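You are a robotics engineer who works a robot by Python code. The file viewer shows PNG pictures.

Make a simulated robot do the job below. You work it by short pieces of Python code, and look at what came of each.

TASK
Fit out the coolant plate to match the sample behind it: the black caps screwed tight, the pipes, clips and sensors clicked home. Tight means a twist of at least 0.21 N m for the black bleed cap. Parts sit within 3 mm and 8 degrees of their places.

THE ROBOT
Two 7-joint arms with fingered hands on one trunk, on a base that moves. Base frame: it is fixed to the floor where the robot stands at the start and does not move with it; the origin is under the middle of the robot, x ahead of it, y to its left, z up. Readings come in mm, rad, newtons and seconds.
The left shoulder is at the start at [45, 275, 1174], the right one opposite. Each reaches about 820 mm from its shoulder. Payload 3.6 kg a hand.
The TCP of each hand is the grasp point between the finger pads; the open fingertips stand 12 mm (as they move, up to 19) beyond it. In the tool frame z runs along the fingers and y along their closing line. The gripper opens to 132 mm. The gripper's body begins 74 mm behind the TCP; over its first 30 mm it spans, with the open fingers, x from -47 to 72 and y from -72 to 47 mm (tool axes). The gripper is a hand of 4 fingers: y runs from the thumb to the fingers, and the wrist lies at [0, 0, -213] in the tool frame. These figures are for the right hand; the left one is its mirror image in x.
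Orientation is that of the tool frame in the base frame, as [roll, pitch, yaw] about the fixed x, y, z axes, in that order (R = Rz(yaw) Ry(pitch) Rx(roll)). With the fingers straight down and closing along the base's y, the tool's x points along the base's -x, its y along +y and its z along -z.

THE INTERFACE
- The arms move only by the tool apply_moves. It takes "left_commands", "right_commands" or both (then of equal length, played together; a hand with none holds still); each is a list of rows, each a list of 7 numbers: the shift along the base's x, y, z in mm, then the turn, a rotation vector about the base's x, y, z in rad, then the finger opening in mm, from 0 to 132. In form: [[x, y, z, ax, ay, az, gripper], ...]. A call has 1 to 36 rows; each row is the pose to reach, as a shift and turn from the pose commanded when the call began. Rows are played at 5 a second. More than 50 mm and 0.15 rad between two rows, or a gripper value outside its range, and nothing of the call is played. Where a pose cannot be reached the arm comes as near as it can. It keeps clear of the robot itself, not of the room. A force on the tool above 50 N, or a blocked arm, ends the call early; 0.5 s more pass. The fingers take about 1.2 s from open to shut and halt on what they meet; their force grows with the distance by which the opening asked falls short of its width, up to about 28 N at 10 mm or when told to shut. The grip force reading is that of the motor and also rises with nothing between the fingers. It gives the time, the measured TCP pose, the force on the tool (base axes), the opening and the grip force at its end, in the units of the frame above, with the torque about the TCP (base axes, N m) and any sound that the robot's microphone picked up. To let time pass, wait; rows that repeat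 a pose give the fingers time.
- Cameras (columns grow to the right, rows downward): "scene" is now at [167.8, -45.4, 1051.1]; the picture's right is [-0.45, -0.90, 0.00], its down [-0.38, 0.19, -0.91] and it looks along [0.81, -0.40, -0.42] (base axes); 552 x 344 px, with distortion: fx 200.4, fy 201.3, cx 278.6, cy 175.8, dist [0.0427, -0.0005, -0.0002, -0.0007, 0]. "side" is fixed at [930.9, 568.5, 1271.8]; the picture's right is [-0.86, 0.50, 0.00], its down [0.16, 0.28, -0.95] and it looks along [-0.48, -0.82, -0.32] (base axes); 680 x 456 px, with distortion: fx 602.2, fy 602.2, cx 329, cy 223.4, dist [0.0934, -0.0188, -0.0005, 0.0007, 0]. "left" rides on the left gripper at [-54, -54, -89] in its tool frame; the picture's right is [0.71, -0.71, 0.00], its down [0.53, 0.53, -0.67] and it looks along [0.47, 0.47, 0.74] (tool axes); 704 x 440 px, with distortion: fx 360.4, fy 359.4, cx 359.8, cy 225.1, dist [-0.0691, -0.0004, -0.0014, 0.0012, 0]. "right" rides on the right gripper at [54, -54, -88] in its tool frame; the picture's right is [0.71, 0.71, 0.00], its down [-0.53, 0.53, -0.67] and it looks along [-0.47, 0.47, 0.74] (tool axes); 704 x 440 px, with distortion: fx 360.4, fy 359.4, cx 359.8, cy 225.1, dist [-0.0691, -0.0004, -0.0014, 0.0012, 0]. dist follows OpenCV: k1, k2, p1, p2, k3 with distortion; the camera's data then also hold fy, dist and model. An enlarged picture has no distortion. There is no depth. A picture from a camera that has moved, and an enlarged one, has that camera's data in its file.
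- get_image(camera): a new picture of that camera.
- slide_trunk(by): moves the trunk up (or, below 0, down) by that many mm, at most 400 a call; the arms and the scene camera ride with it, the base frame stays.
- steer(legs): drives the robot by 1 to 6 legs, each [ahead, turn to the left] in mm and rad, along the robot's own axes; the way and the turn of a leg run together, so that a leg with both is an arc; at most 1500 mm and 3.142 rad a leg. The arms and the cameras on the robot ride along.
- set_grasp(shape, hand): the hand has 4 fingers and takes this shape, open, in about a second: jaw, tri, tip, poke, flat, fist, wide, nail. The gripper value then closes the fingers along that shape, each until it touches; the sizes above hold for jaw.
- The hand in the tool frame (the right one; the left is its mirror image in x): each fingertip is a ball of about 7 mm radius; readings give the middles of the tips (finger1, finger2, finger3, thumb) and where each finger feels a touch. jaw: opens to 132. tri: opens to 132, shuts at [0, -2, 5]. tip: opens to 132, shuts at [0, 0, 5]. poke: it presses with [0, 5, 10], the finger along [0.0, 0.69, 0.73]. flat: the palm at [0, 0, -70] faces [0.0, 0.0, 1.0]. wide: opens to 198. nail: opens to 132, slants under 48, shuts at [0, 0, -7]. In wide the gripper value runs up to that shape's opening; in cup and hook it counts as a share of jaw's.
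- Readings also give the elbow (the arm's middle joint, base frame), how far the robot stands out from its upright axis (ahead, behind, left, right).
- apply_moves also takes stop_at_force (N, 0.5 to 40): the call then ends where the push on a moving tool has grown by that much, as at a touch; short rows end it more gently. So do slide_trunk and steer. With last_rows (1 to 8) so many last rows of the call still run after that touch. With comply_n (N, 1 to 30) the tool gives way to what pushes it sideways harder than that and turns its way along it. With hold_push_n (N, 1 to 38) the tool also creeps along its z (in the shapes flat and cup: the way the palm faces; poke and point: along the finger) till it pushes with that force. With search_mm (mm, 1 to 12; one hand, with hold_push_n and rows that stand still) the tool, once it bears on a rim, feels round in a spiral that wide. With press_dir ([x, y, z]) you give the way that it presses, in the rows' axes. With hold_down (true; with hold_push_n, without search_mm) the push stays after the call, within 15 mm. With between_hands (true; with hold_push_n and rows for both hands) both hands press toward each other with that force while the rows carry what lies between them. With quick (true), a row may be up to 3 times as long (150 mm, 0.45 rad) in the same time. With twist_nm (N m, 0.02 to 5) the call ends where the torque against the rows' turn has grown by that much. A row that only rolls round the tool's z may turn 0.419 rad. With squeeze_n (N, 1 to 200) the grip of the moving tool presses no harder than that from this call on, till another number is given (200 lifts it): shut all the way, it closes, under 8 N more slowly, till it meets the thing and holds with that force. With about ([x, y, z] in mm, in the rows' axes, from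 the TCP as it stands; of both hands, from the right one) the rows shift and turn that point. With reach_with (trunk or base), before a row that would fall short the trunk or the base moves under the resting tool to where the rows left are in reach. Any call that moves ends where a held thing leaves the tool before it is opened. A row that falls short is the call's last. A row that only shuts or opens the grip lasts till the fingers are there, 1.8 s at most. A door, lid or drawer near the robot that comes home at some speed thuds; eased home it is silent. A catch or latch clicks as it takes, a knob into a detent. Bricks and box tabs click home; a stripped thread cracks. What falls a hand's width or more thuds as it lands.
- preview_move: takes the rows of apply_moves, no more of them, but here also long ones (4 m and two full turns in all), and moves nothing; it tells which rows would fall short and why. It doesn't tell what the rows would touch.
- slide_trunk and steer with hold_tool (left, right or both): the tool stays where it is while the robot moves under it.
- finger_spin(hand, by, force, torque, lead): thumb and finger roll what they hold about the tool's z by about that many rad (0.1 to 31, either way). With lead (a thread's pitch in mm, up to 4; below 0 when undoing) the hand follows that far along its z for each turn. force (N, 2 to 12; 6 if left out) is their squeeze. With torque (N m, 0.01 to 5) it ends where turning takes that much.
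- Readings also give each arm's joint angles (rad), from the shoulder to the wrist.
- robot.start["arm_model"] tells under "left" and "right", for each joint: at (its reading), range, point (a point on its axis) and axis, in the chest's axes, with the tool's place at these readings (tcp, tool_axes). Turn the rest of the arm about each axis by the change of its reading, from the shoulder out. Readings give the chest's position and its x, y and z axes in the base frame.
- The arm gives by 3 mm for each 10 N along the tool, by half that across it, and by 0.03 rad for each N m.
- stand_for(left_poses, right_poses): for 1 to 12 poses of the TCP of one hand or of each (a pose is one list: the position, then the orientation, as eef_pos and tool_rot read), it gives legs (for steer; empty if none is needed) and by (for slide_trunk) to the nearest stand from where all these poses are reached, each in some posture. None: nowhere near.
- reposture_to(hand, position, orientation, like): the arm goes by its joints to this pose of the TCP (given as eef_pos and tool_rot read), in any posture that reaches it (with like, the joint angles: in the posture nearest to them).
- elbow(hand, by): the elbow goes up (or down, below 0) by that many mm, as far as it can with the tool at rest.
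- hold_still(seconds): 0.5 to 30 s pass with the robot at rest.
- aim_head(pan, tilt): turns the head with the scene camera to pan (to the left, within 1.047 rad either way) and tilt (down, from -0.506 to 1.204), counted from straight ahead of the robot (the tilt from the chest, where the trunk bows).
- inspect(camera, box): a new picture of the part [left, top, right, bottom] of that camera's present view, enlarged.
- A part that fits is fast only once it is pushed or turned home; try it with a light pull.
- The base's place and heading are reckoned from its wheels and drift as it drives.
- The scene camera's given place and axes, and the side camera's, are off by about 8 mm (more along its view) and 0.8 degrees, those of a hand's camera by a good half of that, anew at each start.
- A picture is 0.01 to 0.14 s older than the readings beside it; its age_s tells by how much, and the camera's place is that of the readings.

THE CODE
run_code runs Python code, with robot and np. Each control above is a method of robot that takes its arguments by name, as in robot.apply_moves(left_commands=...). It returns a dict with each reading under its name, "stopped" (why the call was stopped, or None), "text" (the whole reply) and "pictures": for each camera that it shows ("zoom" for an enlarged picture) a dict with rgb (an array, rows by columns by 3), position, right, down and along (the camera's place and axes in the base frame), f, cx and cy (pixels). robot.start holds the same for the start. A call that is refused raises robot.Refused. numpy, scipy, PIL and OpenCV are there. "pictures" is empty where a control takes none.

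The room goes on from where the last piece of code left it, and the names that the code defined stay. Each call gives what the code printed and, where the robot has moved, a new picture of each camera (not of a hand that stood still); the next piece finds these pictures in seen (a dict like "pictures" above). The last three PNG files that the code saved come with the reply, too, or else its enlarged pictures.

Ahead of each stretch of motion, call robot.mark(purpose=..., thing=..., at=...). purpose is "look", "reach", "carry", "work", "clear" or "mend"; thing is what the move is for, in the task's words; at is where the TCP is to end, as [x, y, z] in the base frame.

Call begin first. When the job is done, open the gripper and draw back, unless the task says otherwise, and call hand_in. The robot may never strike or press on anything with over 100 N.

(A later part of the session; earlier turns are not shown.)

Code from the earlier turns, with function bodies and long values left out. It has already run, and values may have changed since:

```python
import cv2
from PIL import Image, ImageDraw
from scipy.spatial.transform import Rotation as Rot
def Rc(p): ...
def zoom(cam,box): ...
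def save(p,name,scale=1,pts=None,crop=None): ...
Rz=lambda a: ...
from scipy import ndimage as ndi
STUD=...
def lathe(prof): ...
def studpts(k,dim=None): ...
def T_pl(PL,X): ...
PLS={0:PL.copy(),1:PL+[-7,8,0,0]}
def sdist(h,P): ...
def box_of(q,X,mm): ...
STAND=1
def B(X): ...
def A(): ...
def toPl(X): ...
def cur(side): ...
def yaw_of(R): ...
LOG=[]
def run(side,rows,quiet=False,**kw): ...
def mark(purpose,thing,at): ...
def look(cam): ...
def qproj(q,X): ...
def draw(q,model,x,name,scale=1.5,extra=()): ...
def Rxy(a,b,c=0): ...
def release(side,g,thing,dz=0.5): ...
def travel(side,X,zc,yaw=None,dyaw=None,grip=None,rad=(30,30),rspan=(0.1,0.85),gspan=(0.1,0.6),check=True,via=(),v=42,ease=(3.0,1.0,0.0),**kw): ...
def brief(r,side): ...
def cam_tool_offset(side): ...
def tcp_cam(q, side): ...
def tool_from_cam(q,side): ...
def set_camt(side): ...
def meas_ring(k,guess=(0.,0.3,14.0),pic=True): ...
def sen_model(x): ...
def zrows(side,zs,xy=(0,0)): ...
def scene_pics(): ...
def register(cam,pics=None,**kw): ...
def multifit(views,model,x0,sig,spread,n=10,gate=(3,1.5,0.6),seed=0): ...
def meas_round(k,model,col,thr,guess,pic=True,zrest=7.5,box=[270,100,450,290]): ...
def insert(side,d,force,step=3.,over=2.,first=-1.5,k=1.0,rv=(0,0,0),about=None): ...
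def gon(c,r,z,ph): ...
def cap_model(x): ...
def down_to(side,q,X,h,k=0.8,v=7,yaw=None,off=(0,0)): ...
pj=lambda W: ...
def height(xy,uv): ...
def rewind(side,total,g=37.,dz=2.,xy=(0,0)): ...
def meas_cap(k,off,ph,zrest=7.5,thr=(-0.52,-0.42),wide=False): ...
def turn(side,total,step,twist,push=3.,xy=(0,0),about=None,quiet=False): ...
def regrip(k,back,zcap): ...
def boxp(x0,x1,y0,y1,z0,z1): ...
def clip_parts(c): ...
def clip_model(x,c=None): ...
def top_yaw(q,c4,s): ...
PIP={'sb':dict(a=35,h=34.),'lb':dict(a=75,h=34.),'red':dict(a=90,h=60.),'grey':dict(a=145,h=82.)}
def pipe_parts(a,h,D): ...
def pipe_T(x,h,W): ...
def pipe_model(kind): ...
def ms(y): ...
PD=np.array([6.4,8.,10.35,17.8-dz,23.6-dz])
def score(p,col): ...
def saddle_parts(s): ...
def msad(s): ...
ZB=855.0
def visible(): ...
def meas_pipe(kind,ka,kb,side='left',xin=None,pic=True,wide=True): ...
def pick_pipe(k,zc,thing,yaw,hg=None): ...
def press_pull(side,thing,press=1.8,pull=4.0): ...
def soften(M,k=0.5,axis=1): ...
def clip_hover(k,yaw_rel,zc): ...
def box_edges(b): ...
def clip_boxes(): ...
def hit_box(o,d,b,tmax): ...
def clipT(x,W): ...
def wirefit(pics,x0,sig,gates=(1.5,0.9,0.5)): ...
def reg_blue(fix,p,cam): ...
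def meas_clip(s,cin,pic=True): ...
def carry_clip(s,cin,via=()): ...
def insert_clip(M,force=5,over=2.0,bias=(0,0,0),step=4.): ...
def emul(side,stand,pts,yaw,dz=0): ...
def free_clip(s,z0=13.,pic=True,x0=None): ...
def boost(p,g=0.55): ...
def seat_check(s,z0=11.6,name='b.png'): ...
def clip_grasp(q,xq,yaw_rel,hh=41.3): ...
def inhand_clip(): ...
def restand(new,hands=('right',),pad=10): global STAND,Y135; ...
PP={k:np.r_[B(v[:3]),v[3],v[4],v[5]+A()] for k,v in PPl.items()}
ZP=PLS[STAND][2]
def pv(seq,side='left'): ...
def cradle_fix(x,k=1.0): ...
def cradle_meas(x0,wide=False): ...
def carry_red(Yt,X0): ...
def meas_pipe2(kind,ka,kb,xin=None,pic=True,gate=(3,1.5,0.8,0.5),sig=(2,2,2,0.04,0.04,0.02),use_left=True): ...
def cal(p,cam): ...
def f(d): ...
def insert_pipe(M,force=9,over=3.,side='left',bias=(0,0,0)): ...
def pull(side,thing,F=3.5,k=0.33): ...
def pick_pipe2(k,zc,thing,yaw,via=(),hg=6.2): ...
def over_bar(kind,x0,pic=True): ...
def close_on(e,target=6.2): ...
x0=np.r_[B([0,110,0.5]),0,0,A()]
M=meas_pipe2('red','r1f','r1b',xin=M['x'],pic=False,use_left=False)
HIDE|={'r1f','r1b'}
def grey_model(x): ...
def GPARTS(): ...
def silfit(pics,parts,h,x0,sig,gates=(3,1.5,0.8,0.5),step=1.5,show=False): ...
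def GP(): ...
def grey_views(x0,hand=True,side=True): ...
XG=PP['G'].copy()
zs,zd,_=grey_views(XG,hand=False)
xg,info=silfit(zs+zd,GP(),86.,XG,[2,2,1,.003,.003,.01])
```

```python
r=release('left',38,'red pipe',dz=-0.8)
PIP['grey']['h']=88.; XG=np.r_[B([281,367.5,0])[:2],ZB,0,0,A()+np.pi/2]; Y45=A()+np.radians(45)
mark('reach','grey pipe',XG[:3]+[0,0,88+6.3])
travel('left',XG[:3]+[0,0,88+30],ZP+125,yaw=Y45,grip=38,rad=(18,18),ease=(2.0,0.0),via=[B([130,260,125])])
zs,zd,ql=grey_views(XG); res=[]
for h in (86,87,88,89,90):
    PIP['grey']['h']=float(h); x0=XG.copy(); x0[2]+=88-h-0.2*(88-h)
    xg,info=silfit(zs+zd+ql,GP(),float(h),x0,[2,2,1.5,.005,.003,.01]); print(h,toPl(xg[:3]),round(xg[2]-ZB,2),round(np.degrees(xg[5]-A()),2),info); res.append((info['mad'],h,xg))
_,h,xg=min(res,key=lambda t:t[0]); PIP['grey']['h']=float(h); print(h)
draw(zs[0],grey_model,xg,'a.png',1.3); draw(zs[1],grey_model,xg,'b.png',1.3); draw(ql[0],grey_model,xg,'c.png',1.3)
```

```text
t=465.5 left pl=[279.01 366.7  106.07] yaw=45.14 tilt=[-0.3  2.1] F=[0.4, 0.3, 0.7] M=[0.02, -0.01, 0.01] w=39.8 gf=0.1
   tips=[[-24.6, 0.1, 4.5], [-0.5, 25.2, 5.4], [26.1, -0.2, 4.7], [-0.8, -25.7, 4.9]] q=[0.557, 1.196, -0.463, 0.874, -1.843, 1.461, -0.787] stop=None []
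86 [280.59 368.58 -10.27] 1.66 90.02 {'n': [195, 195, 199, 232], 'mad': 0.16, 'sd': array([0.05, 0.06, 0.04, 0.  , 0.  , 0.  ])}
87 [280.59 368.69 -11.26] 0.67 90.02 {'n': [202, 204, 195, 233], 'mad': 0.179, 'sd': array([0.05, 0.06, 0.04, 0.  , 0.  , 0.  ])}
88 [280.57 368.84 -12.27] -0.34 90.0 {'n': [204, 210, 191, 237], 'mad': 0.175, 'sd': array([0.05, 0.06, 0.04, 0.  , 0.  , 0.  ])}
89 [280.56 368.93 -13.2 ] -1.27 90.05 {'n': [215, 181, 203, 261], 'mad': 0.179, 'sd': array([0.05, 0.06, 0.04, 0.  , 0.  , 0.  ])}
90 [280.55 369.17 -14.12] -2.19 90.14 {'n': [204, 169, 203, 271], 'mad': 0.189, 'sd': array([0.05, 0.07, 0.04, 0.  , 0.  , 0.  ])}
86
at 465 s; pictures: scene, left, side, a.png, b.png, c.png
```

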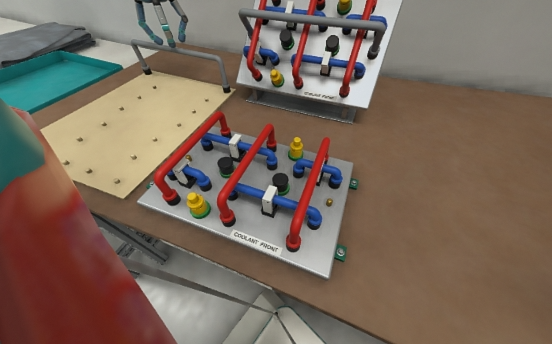

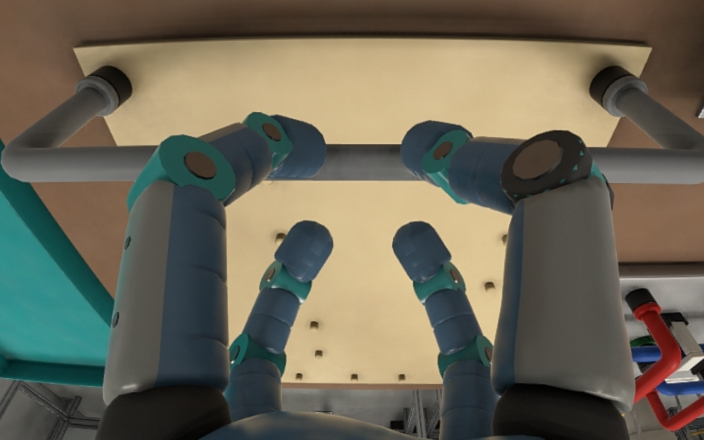

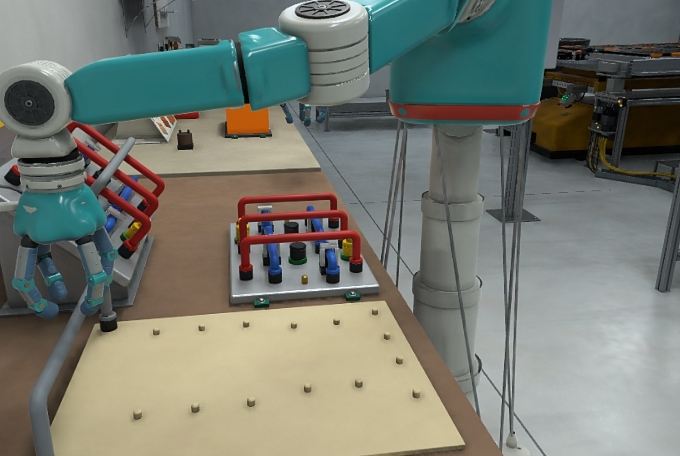

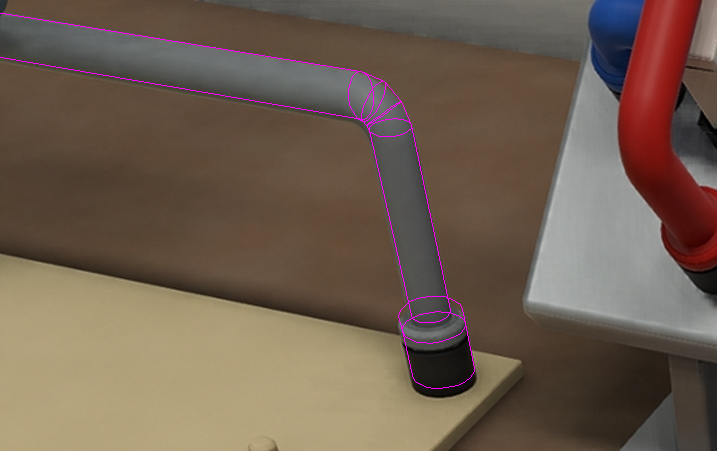

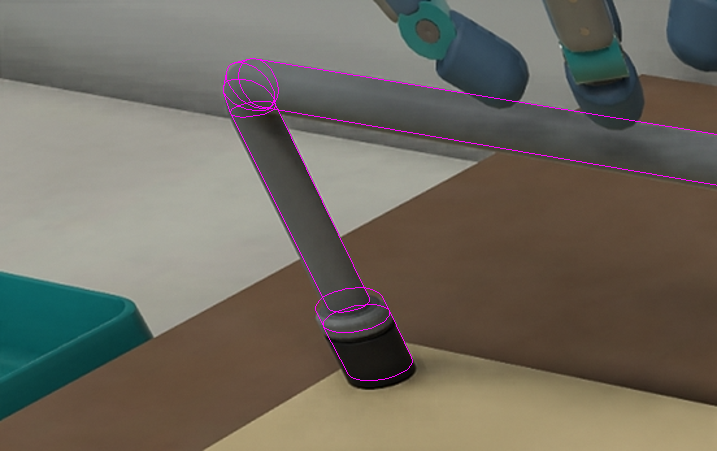

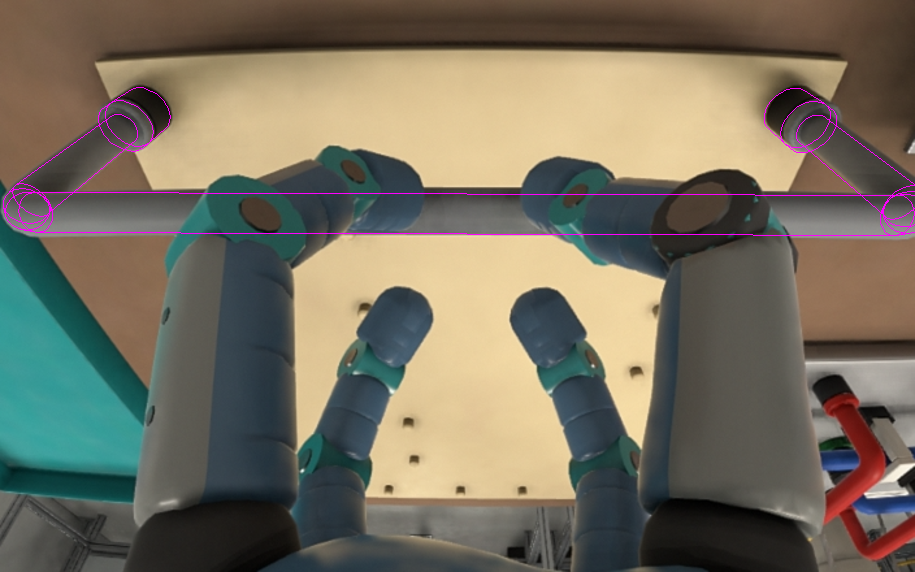

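```python
GD=dict(rt=7.0,rs=10.7)
def GPARTS():
    h=PIP['grey']['h']; a=PIP['grey']['a']; D=PD.copy(); D[0]=GD['rt']; D[2]=GD['rs']
    return pipe_parts(a,h,D)+[lathe([(GD['rs'],0),(GD['rs'],15.6)])+[s*a,0,0] for s in (-1,1)]
res=[]
for rt,rs,h in [(7,10.7,86),(7,10.7,87),(7,10.7,88),(7,10.7,89),(6.8,10.7,88),(7.2,10.7,88),(7,10.4,88),(7,11,88)]:
    GD.update(rt=rt,rs=rs); PIP['grey']['h']=float(h); x0=XG.copy(); x0[2]+=87.2-h; x0[:2]=B([280.6,368.5,0])[:2]
    xg,info=silfit(zs+zd+ql,GP(),float(h),x0,[2,2,1.5,.005,.003,.01],gates=(2,1.2,0.8)); print(rt,rs,h,toPl(xg[:3]),round(xg[2]-ZB,2),round(np.degrees(xg[5]-A()),2),info['n'],info['mad']); res.append((info['mad'],rt,rs,h,xg))
_,rt,rs,h,xg=min(res,key=lambda t:t[0]); GD.update(rt=rt,rs=rs); PIP['grey']['h']=float(h); print(rt,rs,h)
draw(zs[0],grey_model,xg,'a.png',1.3); draw(zd[0],grey_model,xg,'b.png',1.3); draw(ql[0],grey_model,xg,'c.png',1.3)
```

```text
7 10.7 86 [279.98 368.82 -10.32] 1.6 89.97 [203, 203, 225, 257] 0.196
7 10.7 87 [279.97 368.86 -11.35] 0.58 89.98 [206, 202, 217, 256] 0.201
7 10.7 88 [279.97 368.86 -12.36] -0.44 89.99 [219, 212, 213, 259] 0.188
7 10.7 89 [280.03 369.02 -13.25] -1.32 90.02 [221, 209, 245, 259] 0.209
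6.8 10.7 88 [280.06 368.85 -12.35] -0.43 89.99 [218, 216, 194, 259] 0.196
7.2 10.7 88 [280.12 368.75 -12.4 ] -0.47 89.95 [218, 205, 268, 253] 0.261
7 10.4 88 [279.96 368.8  -12.35] -0.42 89.97 [217, 212, 209, 260] 0.206
7 11 88 [279.97 368.83 -12.38] -0.45 89.99 [219, 212, 217, 252] 0.205
7 10.7 88
at 465 s; pictures: a.png, b.png, c.png
```

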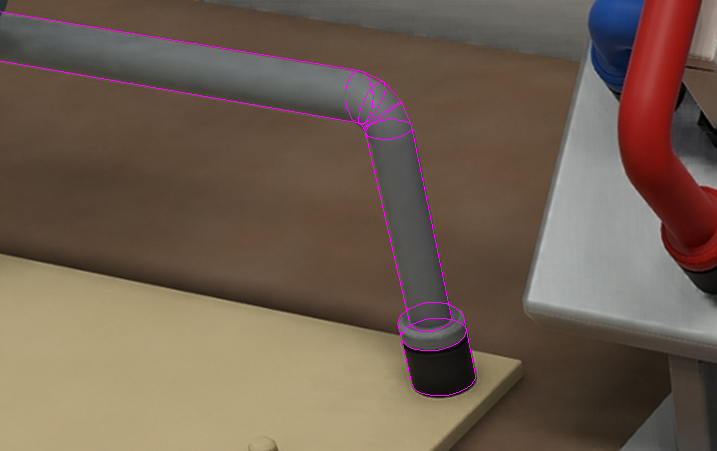

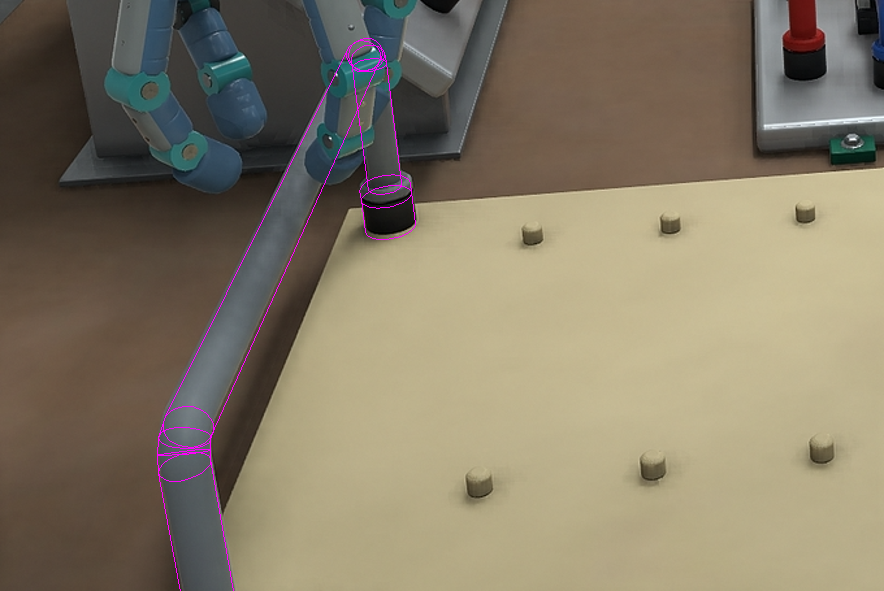

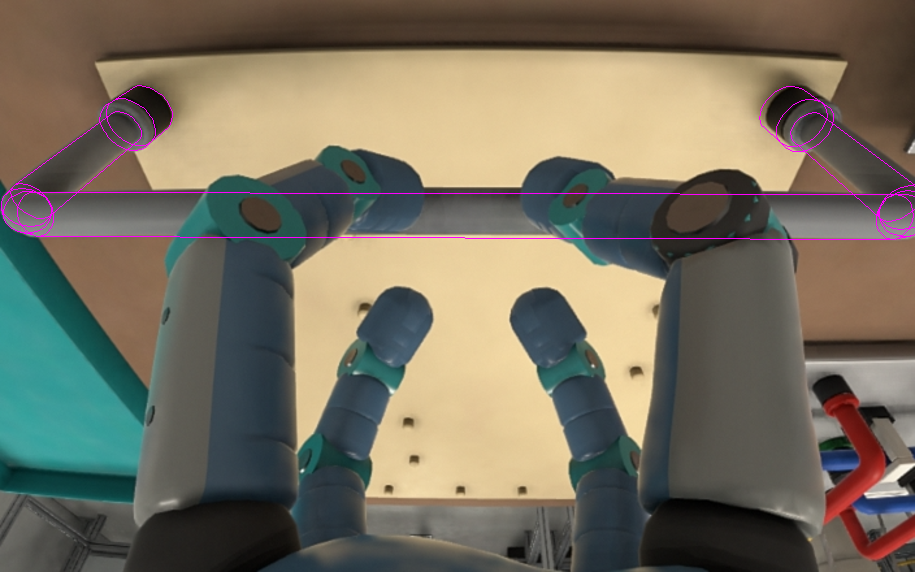

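```python
down_to('left',ql[0],np.r_[xg[:2],xg[2]],88+7.2,yaw=xg[5]-np.pi/4,v=8)
def over_grey(x0,pic=True):
    zs,zd,ql=grey_views(x0); x,info=silfit(zs+zd+ql,GP(),88.,x0,[2,2,2,.01,.01,.01],gates=(2.5,1.4,0.8))
    Cb=pipe_T(x,88.,[0,0,88.])[0]; e=Rz(-A())@(tcp_cam(ql[0],'left')-Cb); e2=Rz(-A())@(cur('left')[0]-Cb)
    print('pipe',toPl(x[:3]),'z-ZB',round(x[2]-ZB,2),np.round(x[3:5]*1000,1),'tcp over bar: cam',e,'reading',e2,info['mad'],info['n'])
    if pic:
        qs=cal(look('scene'),'scene'); z_=cal(zoom('scene',box_of(qs,Cb,50)),'scene'); draw(z_,grey_model,x,'a.png',1.3); draw(zd[0],grey_model,x,'b.png',1.2); draw(ql[0],grey_model,x,'c.png',1.2)
    return x,(e+e2)/2
xg,e=over_grey(xg); brief(LOG[-1],'left')
```

```text
corr [  0.39   2.74 -24.11]
pipe [280.14 368.55 -12.45] z-ZB -0.52 [0.3 6.7] tcp over bar: cam [-1.44  0.57  6.4 ] reading [-2.15  0.21  6.12] 0.197 [213, 188, 201, 179]
t=467.0 left pl=[277.99 368.77  81.67] yaw=45.14 tilt=[-0.3  2.1] F=[0.5, 0.9, 0.7] M=[-0.02, 0.0, 0.01] w=39.8 gf=0.2
   tips=[[-24.6, 0.1, 4.5], [-0.5, 25.2, 5.4], [26.1, -0.2, 4.7], [-0.8, -25.7, 4.9]] q=[0.559, 1.155, -0.48, 0.808, -1.854, 1.412, -0.824] stop=None []
at 467 s; pictures: scene, left, side, a.png, b.png, c.png
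```

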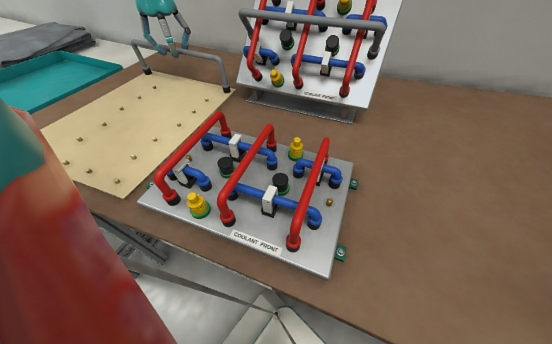

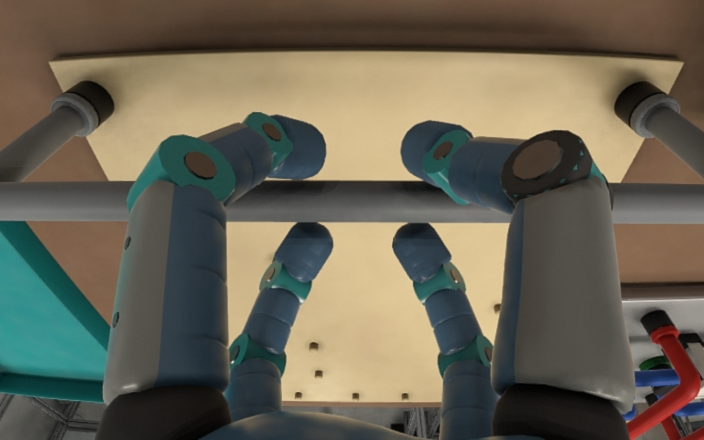

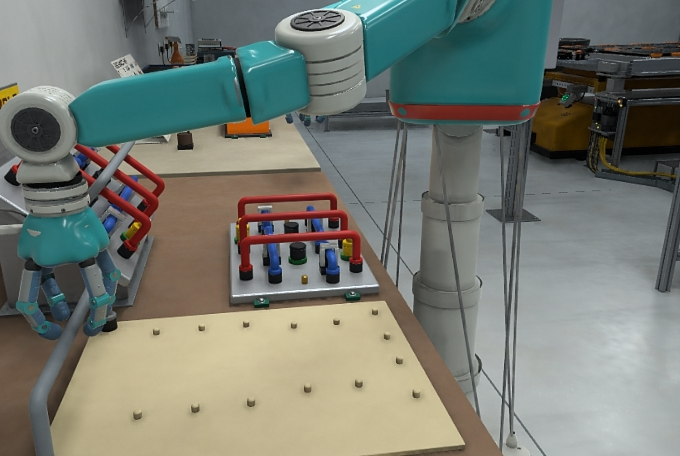

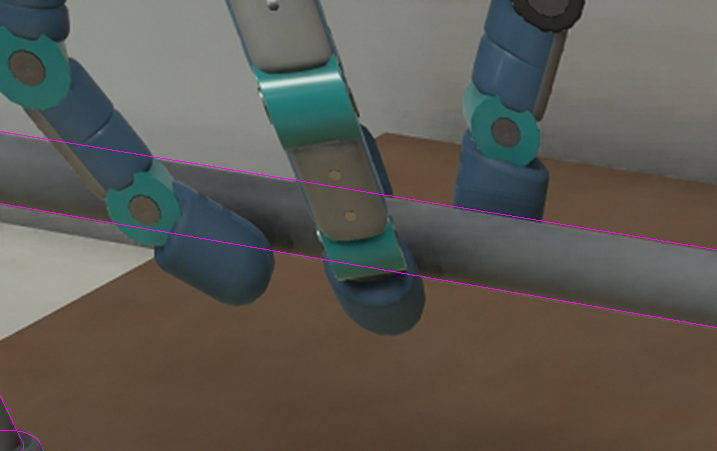

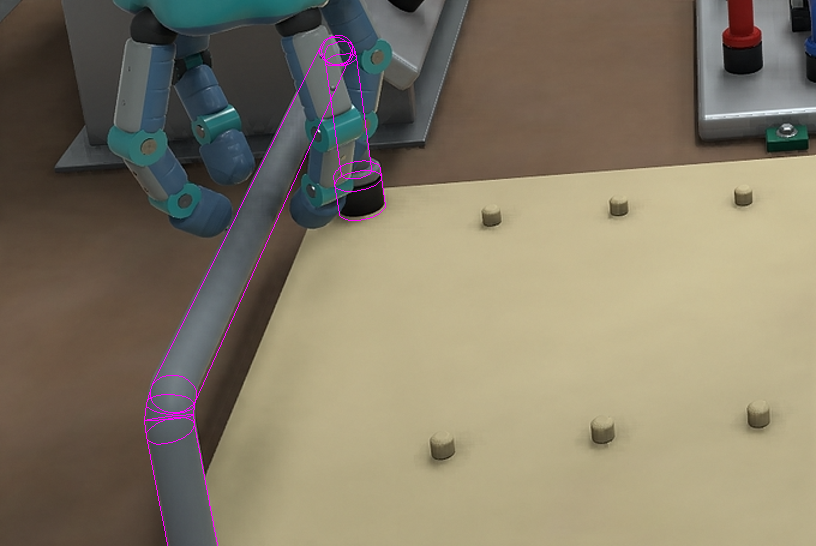

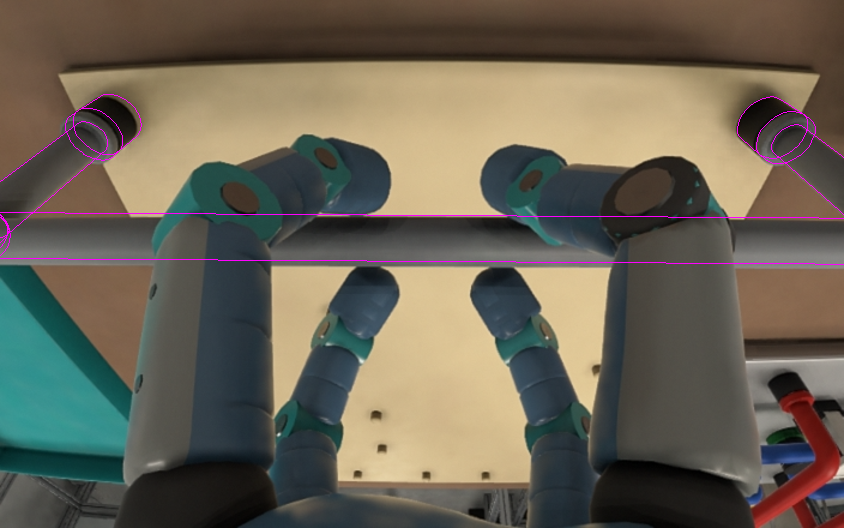

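```python
P,R=cur('left'); tips=np.array([[-25.3,0,5],[0,25.3,5],[25.3,0,5],[0,-25.3,5]]); Cb=pipe_T(xg,88.,[0,0,88.])[0]
u_=np.random.default_rng(0).normal(size=(400,3)); u_/=np.linalg.norm(u_,axis=1)[:,None]
sph=[P+R@t+9*u_ for t in tips]
qs=cal(look('scene'),'scene'); z_=cal(zoom('scene',box_of(qs,Cb,36)),'scene'); draw(z_,grey_model,xg,'a.png',1.7,extra=sph)
qd=cal(look('side'),'side'); z2=cal(zoom('side',box_of(qd,Cb,42)),'side'); draw(z2,grey_model,xg,'b.png',1.4,extra=sph)
z3=cal(zoom('left',[250,105,475,290]),'left'); Pc=tcp_cam(z3,'left'); sph2=[Pc+R@t+9*u_ for t in tips]; draw(z3,grey_model,xg,'c.png',1.4,extra=sph2); print(P-Pc)
```

```text
[-0.79 -0.07 -0.28]
at 467 s; pictures: a.png, b.png, c.png
```

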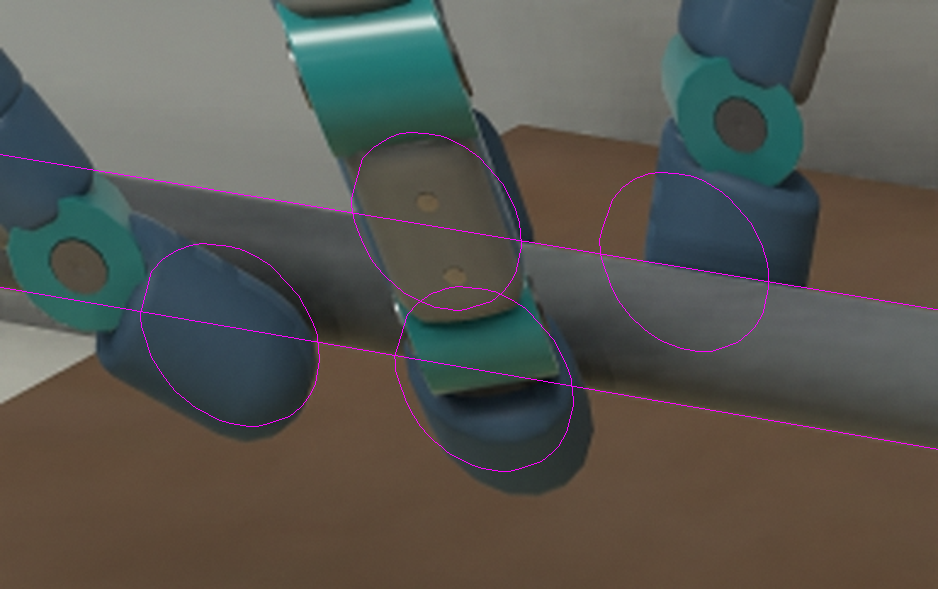

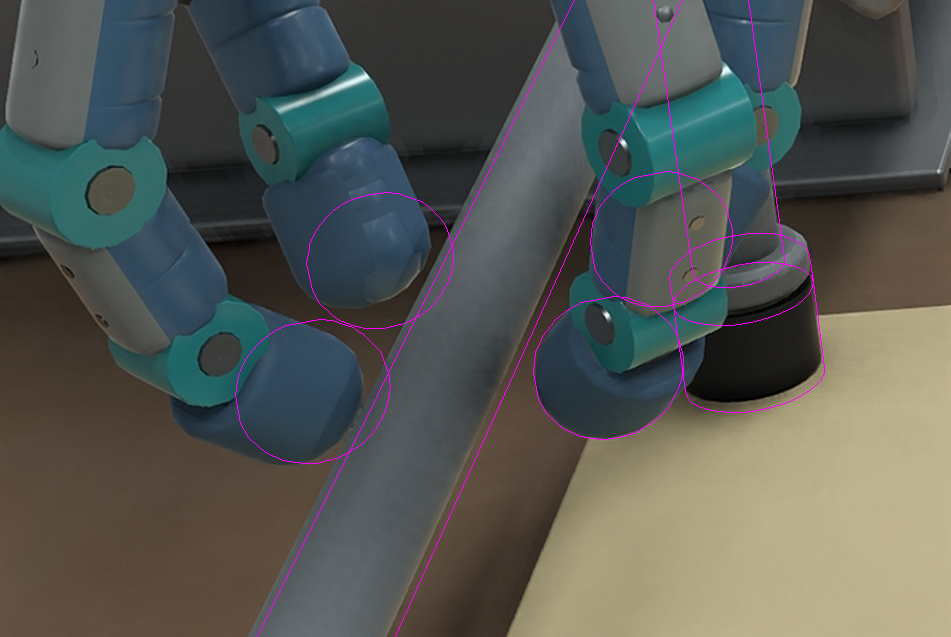

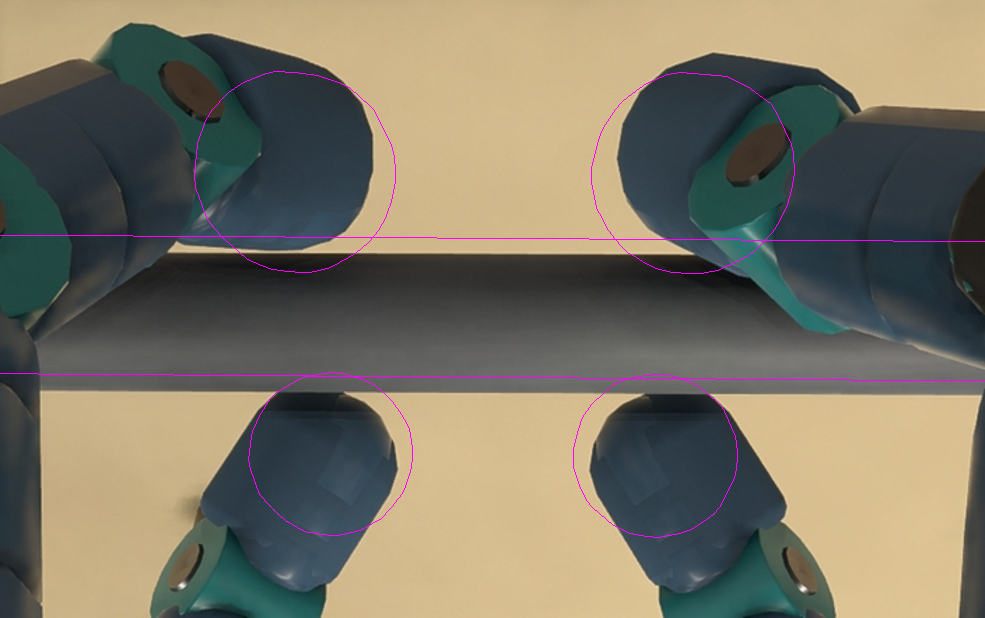

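```python
d=Rz(A())@[1.2,-0.3,2.5]; r=run('left',[[float(d[0]),float(d[1]),float(d[2]),0,0,0,34.]]*2)
xg,e=over_grey(xg,pic=False)
def tips_overlay(x,rad):
    P,R=cur('left'); tips=np.array([[-rad,0,5],[0,rad,5],[rad,0,5],[0,-rad,5]]); Cb=pipe_T(x,88.,[0,0,88.])[0]; sph=[P+R@t+9*u_ for t in tips]
    qs=cal(look('scene'),'scene'); z_=cal(zoom('scene',box_of(qs,Cb,36)),'scene'); draw(z_,grey_model,x,'a.png',1.7,extra=sph)
    qd=cal(look('side'),'side'); z2=cal(zoom('side',box_of(qd,Cb,42)),'side'); draw(z2,grey_model,x,'b.png',1.4,extra=sph)
    z3=cal(zoom('left',[250,105,475,290]),'left'); Pc=tcp_cam(z3,'left'); draw(z3,grey_model,x,'c.png',1.4,extra=[Pc+R@t+9*u_ for t in tips])
tips_overlay(xg,float(np.mean([np.hypot(t[0],t[1]) for t in r['left_fingertips']])))
```

```text
t=467.8 left pl=[279.9  368.55  84.77] yaw=45.14 tilt=[-0.3  2.1] F=[-1.2, 0.2, -0.3] M=[0.02, 0.0, 0.02] w=32.2 gf=0.0
   tips=[[-19.7, 0.4, 3.9], [0.4, 20.7, 3.5], [19.7, -0.3, 3.3], [0.8, -22.2, 5.2]] q=[0.565, 1.157, -0.482, 0.806, -1.854, 1.417, -0.822] stop=None []
pipe [280.28 368.7  -12.51] z-ZB -0.58 [-0.1  3.1] tcp over bar: cam [1.38 0.88 8.79] reading [-0.38 -0.15  9.28] 0.175 [214, 194, 222, 230]
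at 468 s; pictures: scene, left, side, a.png, b.png, c.png
```

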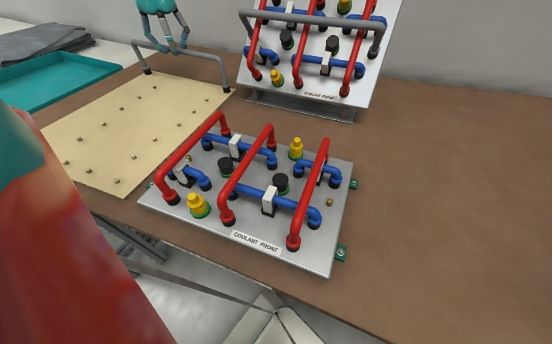

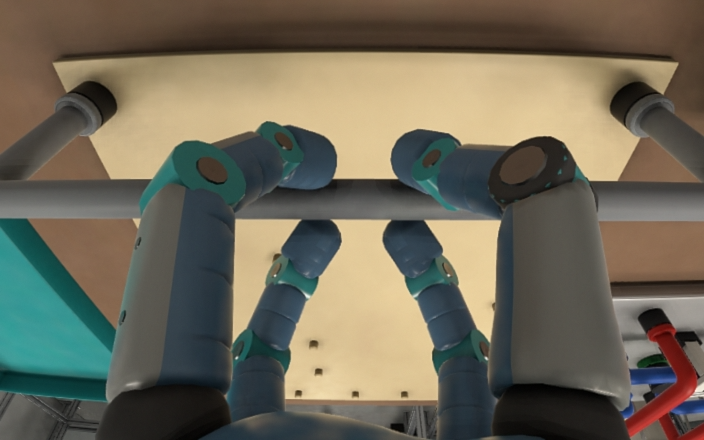

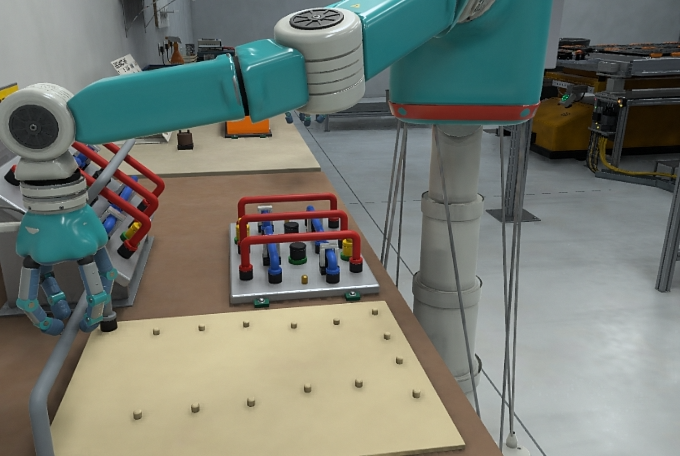

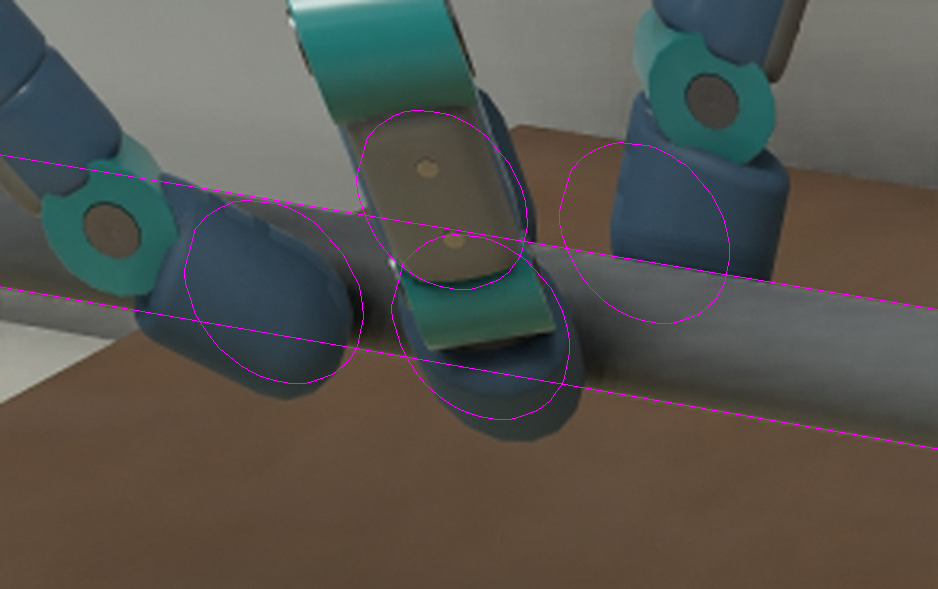

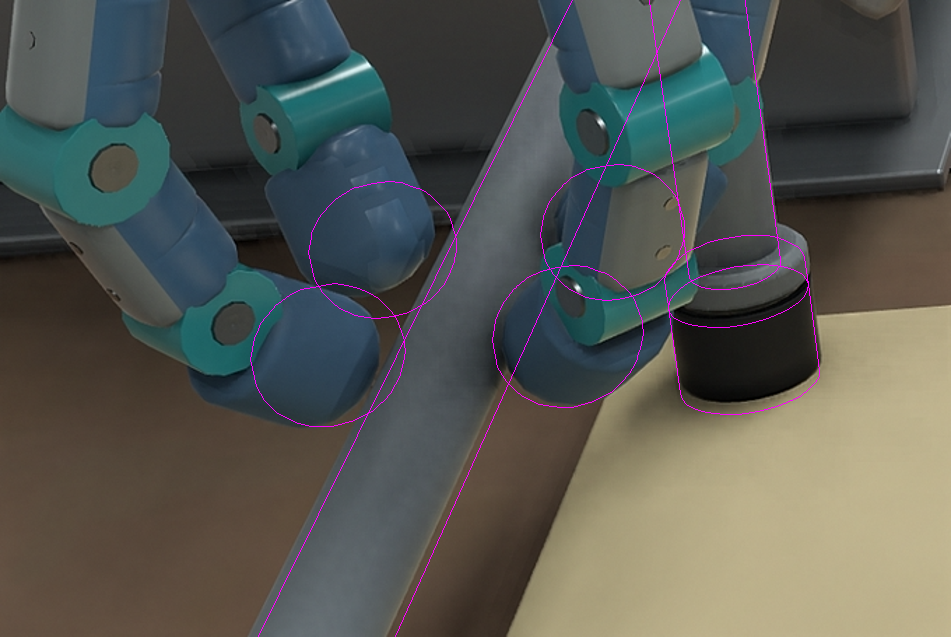

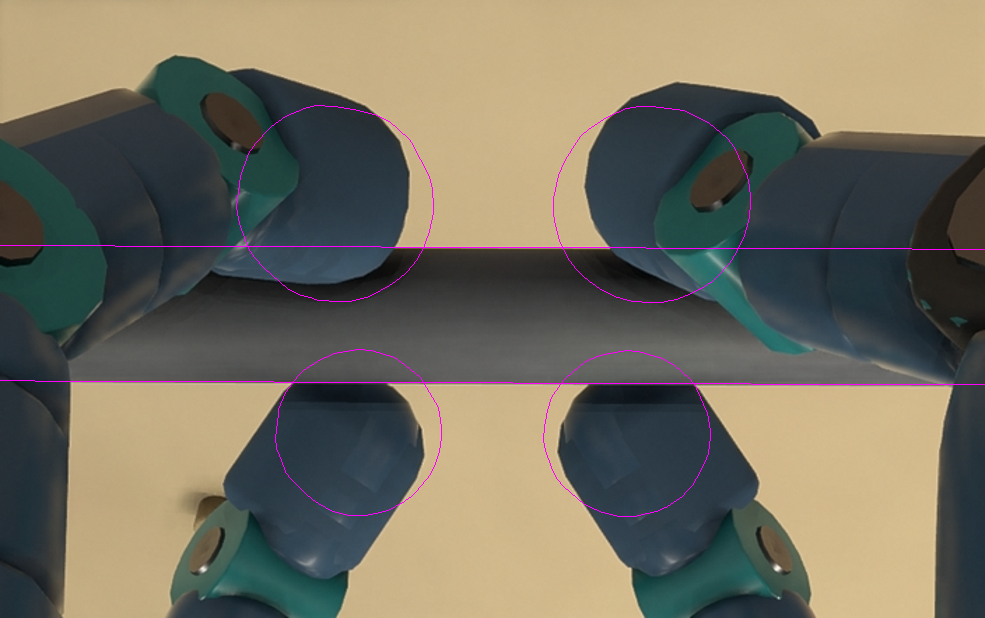

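```python
r=run('left',[[0,0,-0.3,0,0,0,0.]]*3,squeeze_n=14)
xg,e=over_grey(xg,pic=False); tips_overlay(xg,float(np.mean([np.hypot(t[0],t[1]) for t in r['left_fingertips']])))
```

```text
t=469.3 left pl=[280.43 366.93  83.67] yaw=45.14 tilt=[-0.3  2.1] F=[-0.3, -0.5, -0.2] M=[0.0, 0.02, 0.02] w=21.1 gf=14.0
   tips=[[-15.3, 0.5, 3.6], [0.5, 14.6, 4.2], [15.0, -0.2, 4.0], [0.6, -15.0, 4.4]] q=[0.569, 1.152, -0.483, 0.798, -1.855, 1.415, -0.827] stop=None ['left_mean force: [0.12, 0.04, 0.2]', 'left_touch: [[-12.6, 2.9, 4.8], [-2.9, 12.2, 5.7], [11.8, -2.7, 5.1], [3.7, -13.6, 5.0]]']
pipe [280.79 368.53 -11.86] z-ZB 0.07 [ 5.1 12.4] tcp over bar: cam [ 0.17 -0.45  6.32] reading [-0.36 -1.6   7.53] 0.167 [211, 191, 166, 267]
at 469 s; pictures: scene, left, side, a.png, b.png, c.png
```

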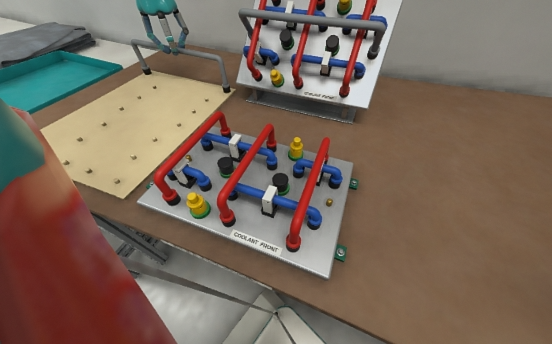

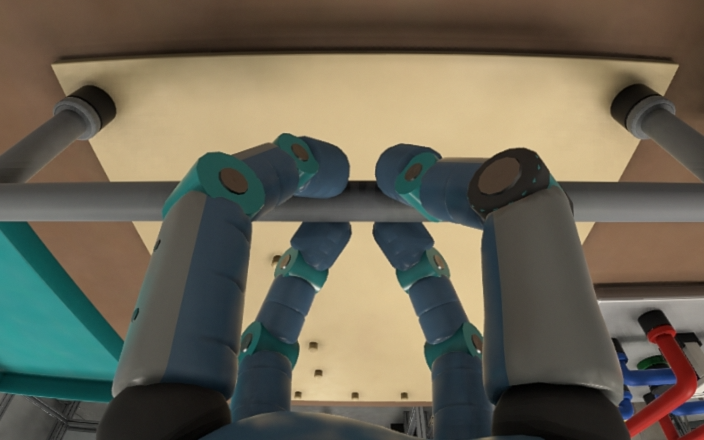

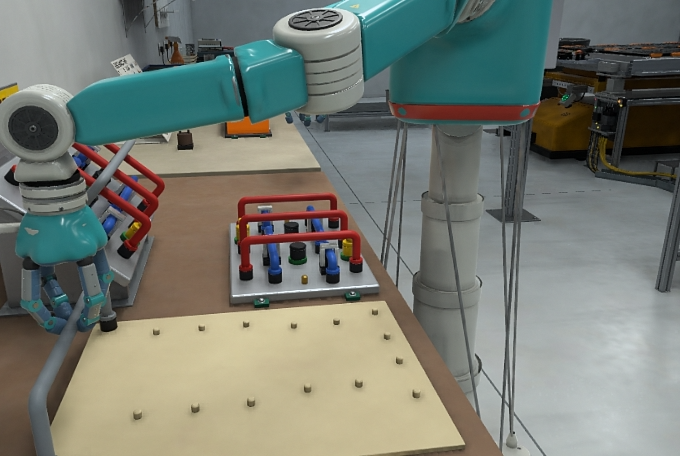

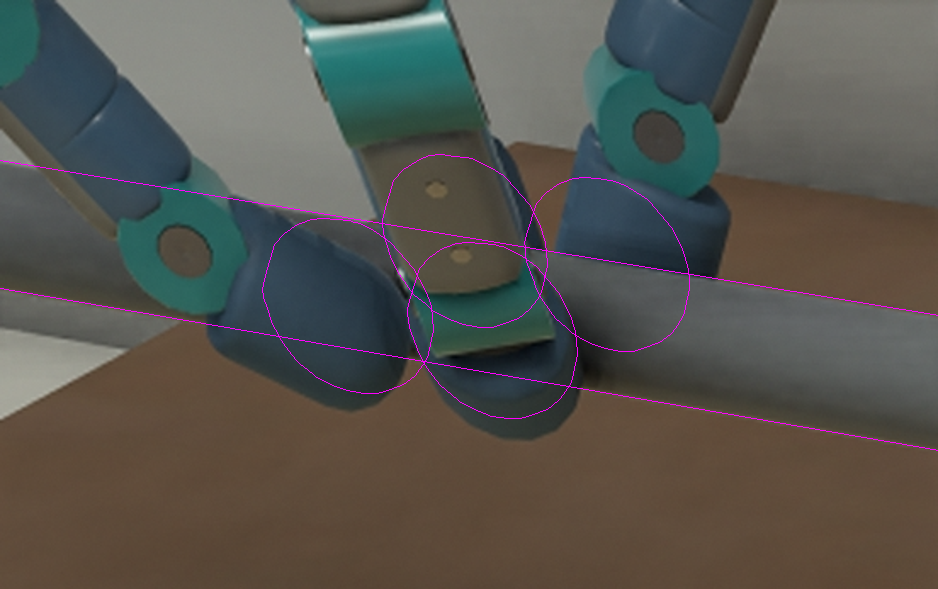

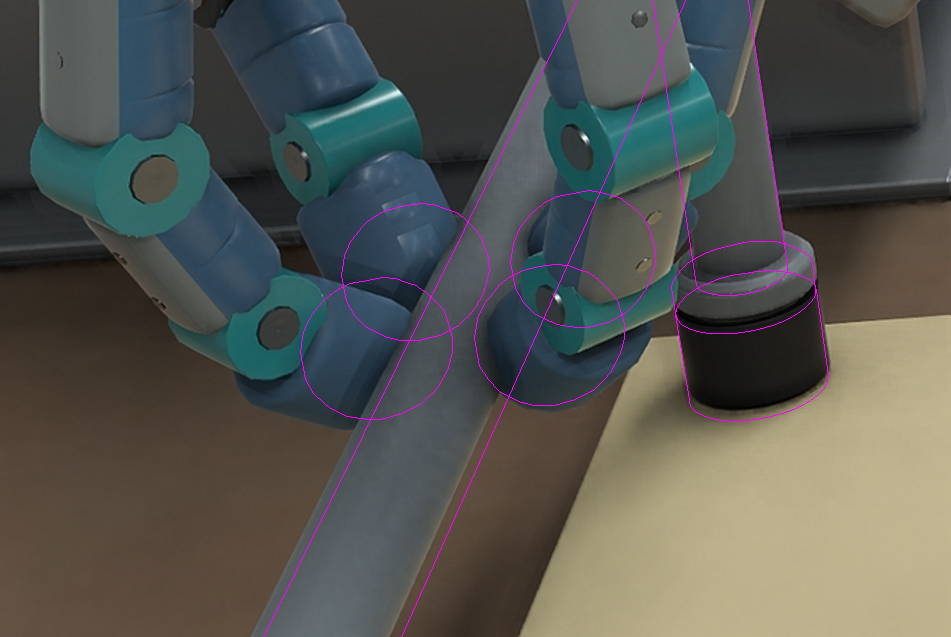

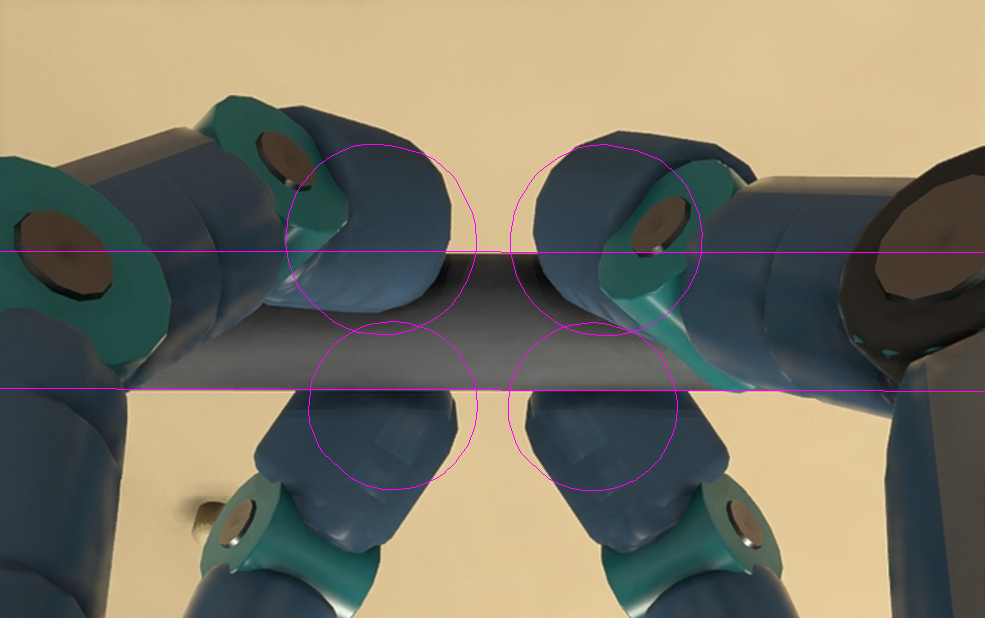

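```python
mark('carry','grey pipe',B([0,0,94]))
r=travel('left',B([0,0,88+6+22]),ZP+185,yaw=Y45,rad=(20,14),via=[B([140,345,185]),B([35,130,185])],v=34,squeeze_n=18)
def meas_grey(x0=None,pic=True,gates=(3,1.6,0.9),use=(0,1,2)):
    h=88.; a=145; p=look('left'); zl=[zoom('left',[0,20,200,160]),zoom('left',[504,20,704,160])]; ks=['gl','gr']
    fr=register('left',ks=ks,pics=[p]+zl,sig=(1.5,1.5,1,0.002,0.002,0.002),gate=(3,1.5,0.8,0.5)) if FREG[0] else (lambda p:cal(p,'left'))
    fh=lambda p:SCN(cal(p,'scene'))
    q1=fr(p); P=tcp_cam(q1,'left'); R=tool_from_cam(q1,'left'); Ta,Tb=B([0,-145,0]),B([0,145,0]); ty=A()+np.pi/2
    if x0 is None: x0=np.r_[P+R@[0,0,5.5]-[0,0,h],0,0,yaw_of(R)+np.pi/4]
    qs=cal(look('scene'),'scene'); qd=cal(look('side'),'side'); ends=[pipe_T(x0,h,[s*a,0,h*0.42])[0] for s in (-1,1)]
    zs=[fh(zoom('scene',box_of(qs,e,62))) for e in ends]; zd=cal(zoom('side',box_of(qd,ends[1],66)),'side'); zq=[fr(z_) for z_ in zl]
    groups=[[q1]+zq,zs,[zd]]; x,info=silfit(sum([groups[i] for i in use],[]),GP(),h,x0,[2,2,2,0.03,0.04,0.02],gates=gates)
    F=pipe_T(x,h,[[-a,0,0],[a,0,0]]); Rp=Rxy(x[3],x[4])@Rz(x[5]); rv=Rot.from_matrix(Rz(ty)@Rp.T).as_rotvec()
    print('gr',toPl(F[0])-[0,-145,0],'gl',toPl(F[1])-[0,145,0],'rv(plate)',np.round(Rz(-A())@rv*1000,1),info['n'],info['mad'],'tcp-bar',Rz(-A())@(P-pipe_T(x,h,[0,0,h])[0]))
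    if pic:
        ex=[T_pl(PLS[STAND],studpts(k)+[*STUD[k],0]) for k in ks]
        def pair(qa,qb,name):
            draw(qa,grey_model,x,'t1.png',1,extra=ex); draw(qb,grey_model,x,'t2.png',1,extra=ex); i1,i2=Image.open('t1.png'),Image.open('t2.png')
            im=Image.new('RGB',(i1.width+i2.width,max(i1.height,i2.height))); im.paste(i1,(0,0)); im.paste(i2,(i1.width,0)); return im
        ia=pair(zq[0],zq[1],'a'); ib=pair(zs[1],zs[0],'b'); ia.save('a.png'); ib.resize((int(ib.width*1.25),int(ib.height*1.25)),Image.LANCZOS).save('b.png'); draw(zd,grey_model,x,'c.png',1.3,extra=ex)
    c=F.mean(0); return dict(d=(Ta+Tb)/2-c,rv=rv,about=c-P,x=x,F=F)
def SCN(q,t=np.array([0.78,0.15,-1.45]),w=np.array([0.0,1.6,1.6])/1000):
    Rm=Rot.from_rotvec(w).as_matrix(); q=dict(q); q['right'],q['down'],q['along']=Rc(q)@Rm; q['position']=np.array(q['position'])-Rm.T@t; return q
FREG=[True]
M=meas_grey()
```

```text
t=474.8 left pl=[  1.61   2.36 115.77] yaw=45.14 tilt=[1.6 2.9] F=[-0.5, 0.1, -0.5] M=[0.02, -0.04, 0.0] w=21.0 gf=18.0
   tips=[[-15.3, 0.5, 3.6], [0.5, 14.6, 4.2], [13.6, 0.4, 3.7], [0.6, -15.0, 4.4]] q=[0.627, 1.018, -0.955, 2.393, -2.056, 1.67, 0.916] stop=None ['left_touch: [[-11.9, 2.7, 5.1], [-2.2, 12.2, 5.0], [12.3, -2.1, 4.4], [2.3, -12.2, 5.8]]']
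reg left [ 1.1   0.84 -2.16] [ 0.9 -1.3  1.5] inl 159 / 313 studs 2
gr [-0.39  3.73 21.95] gl [-1.83  3.72 23.89] rv(plate) [ -6.6 -18.   -5. ] [238, 61, 44, 164, 143, 196] 0.188 tcp-bar [-0.31 -0.58  6.23]
at 475 s; pictures: scene, left, side, a.png, b.png, c.png
```

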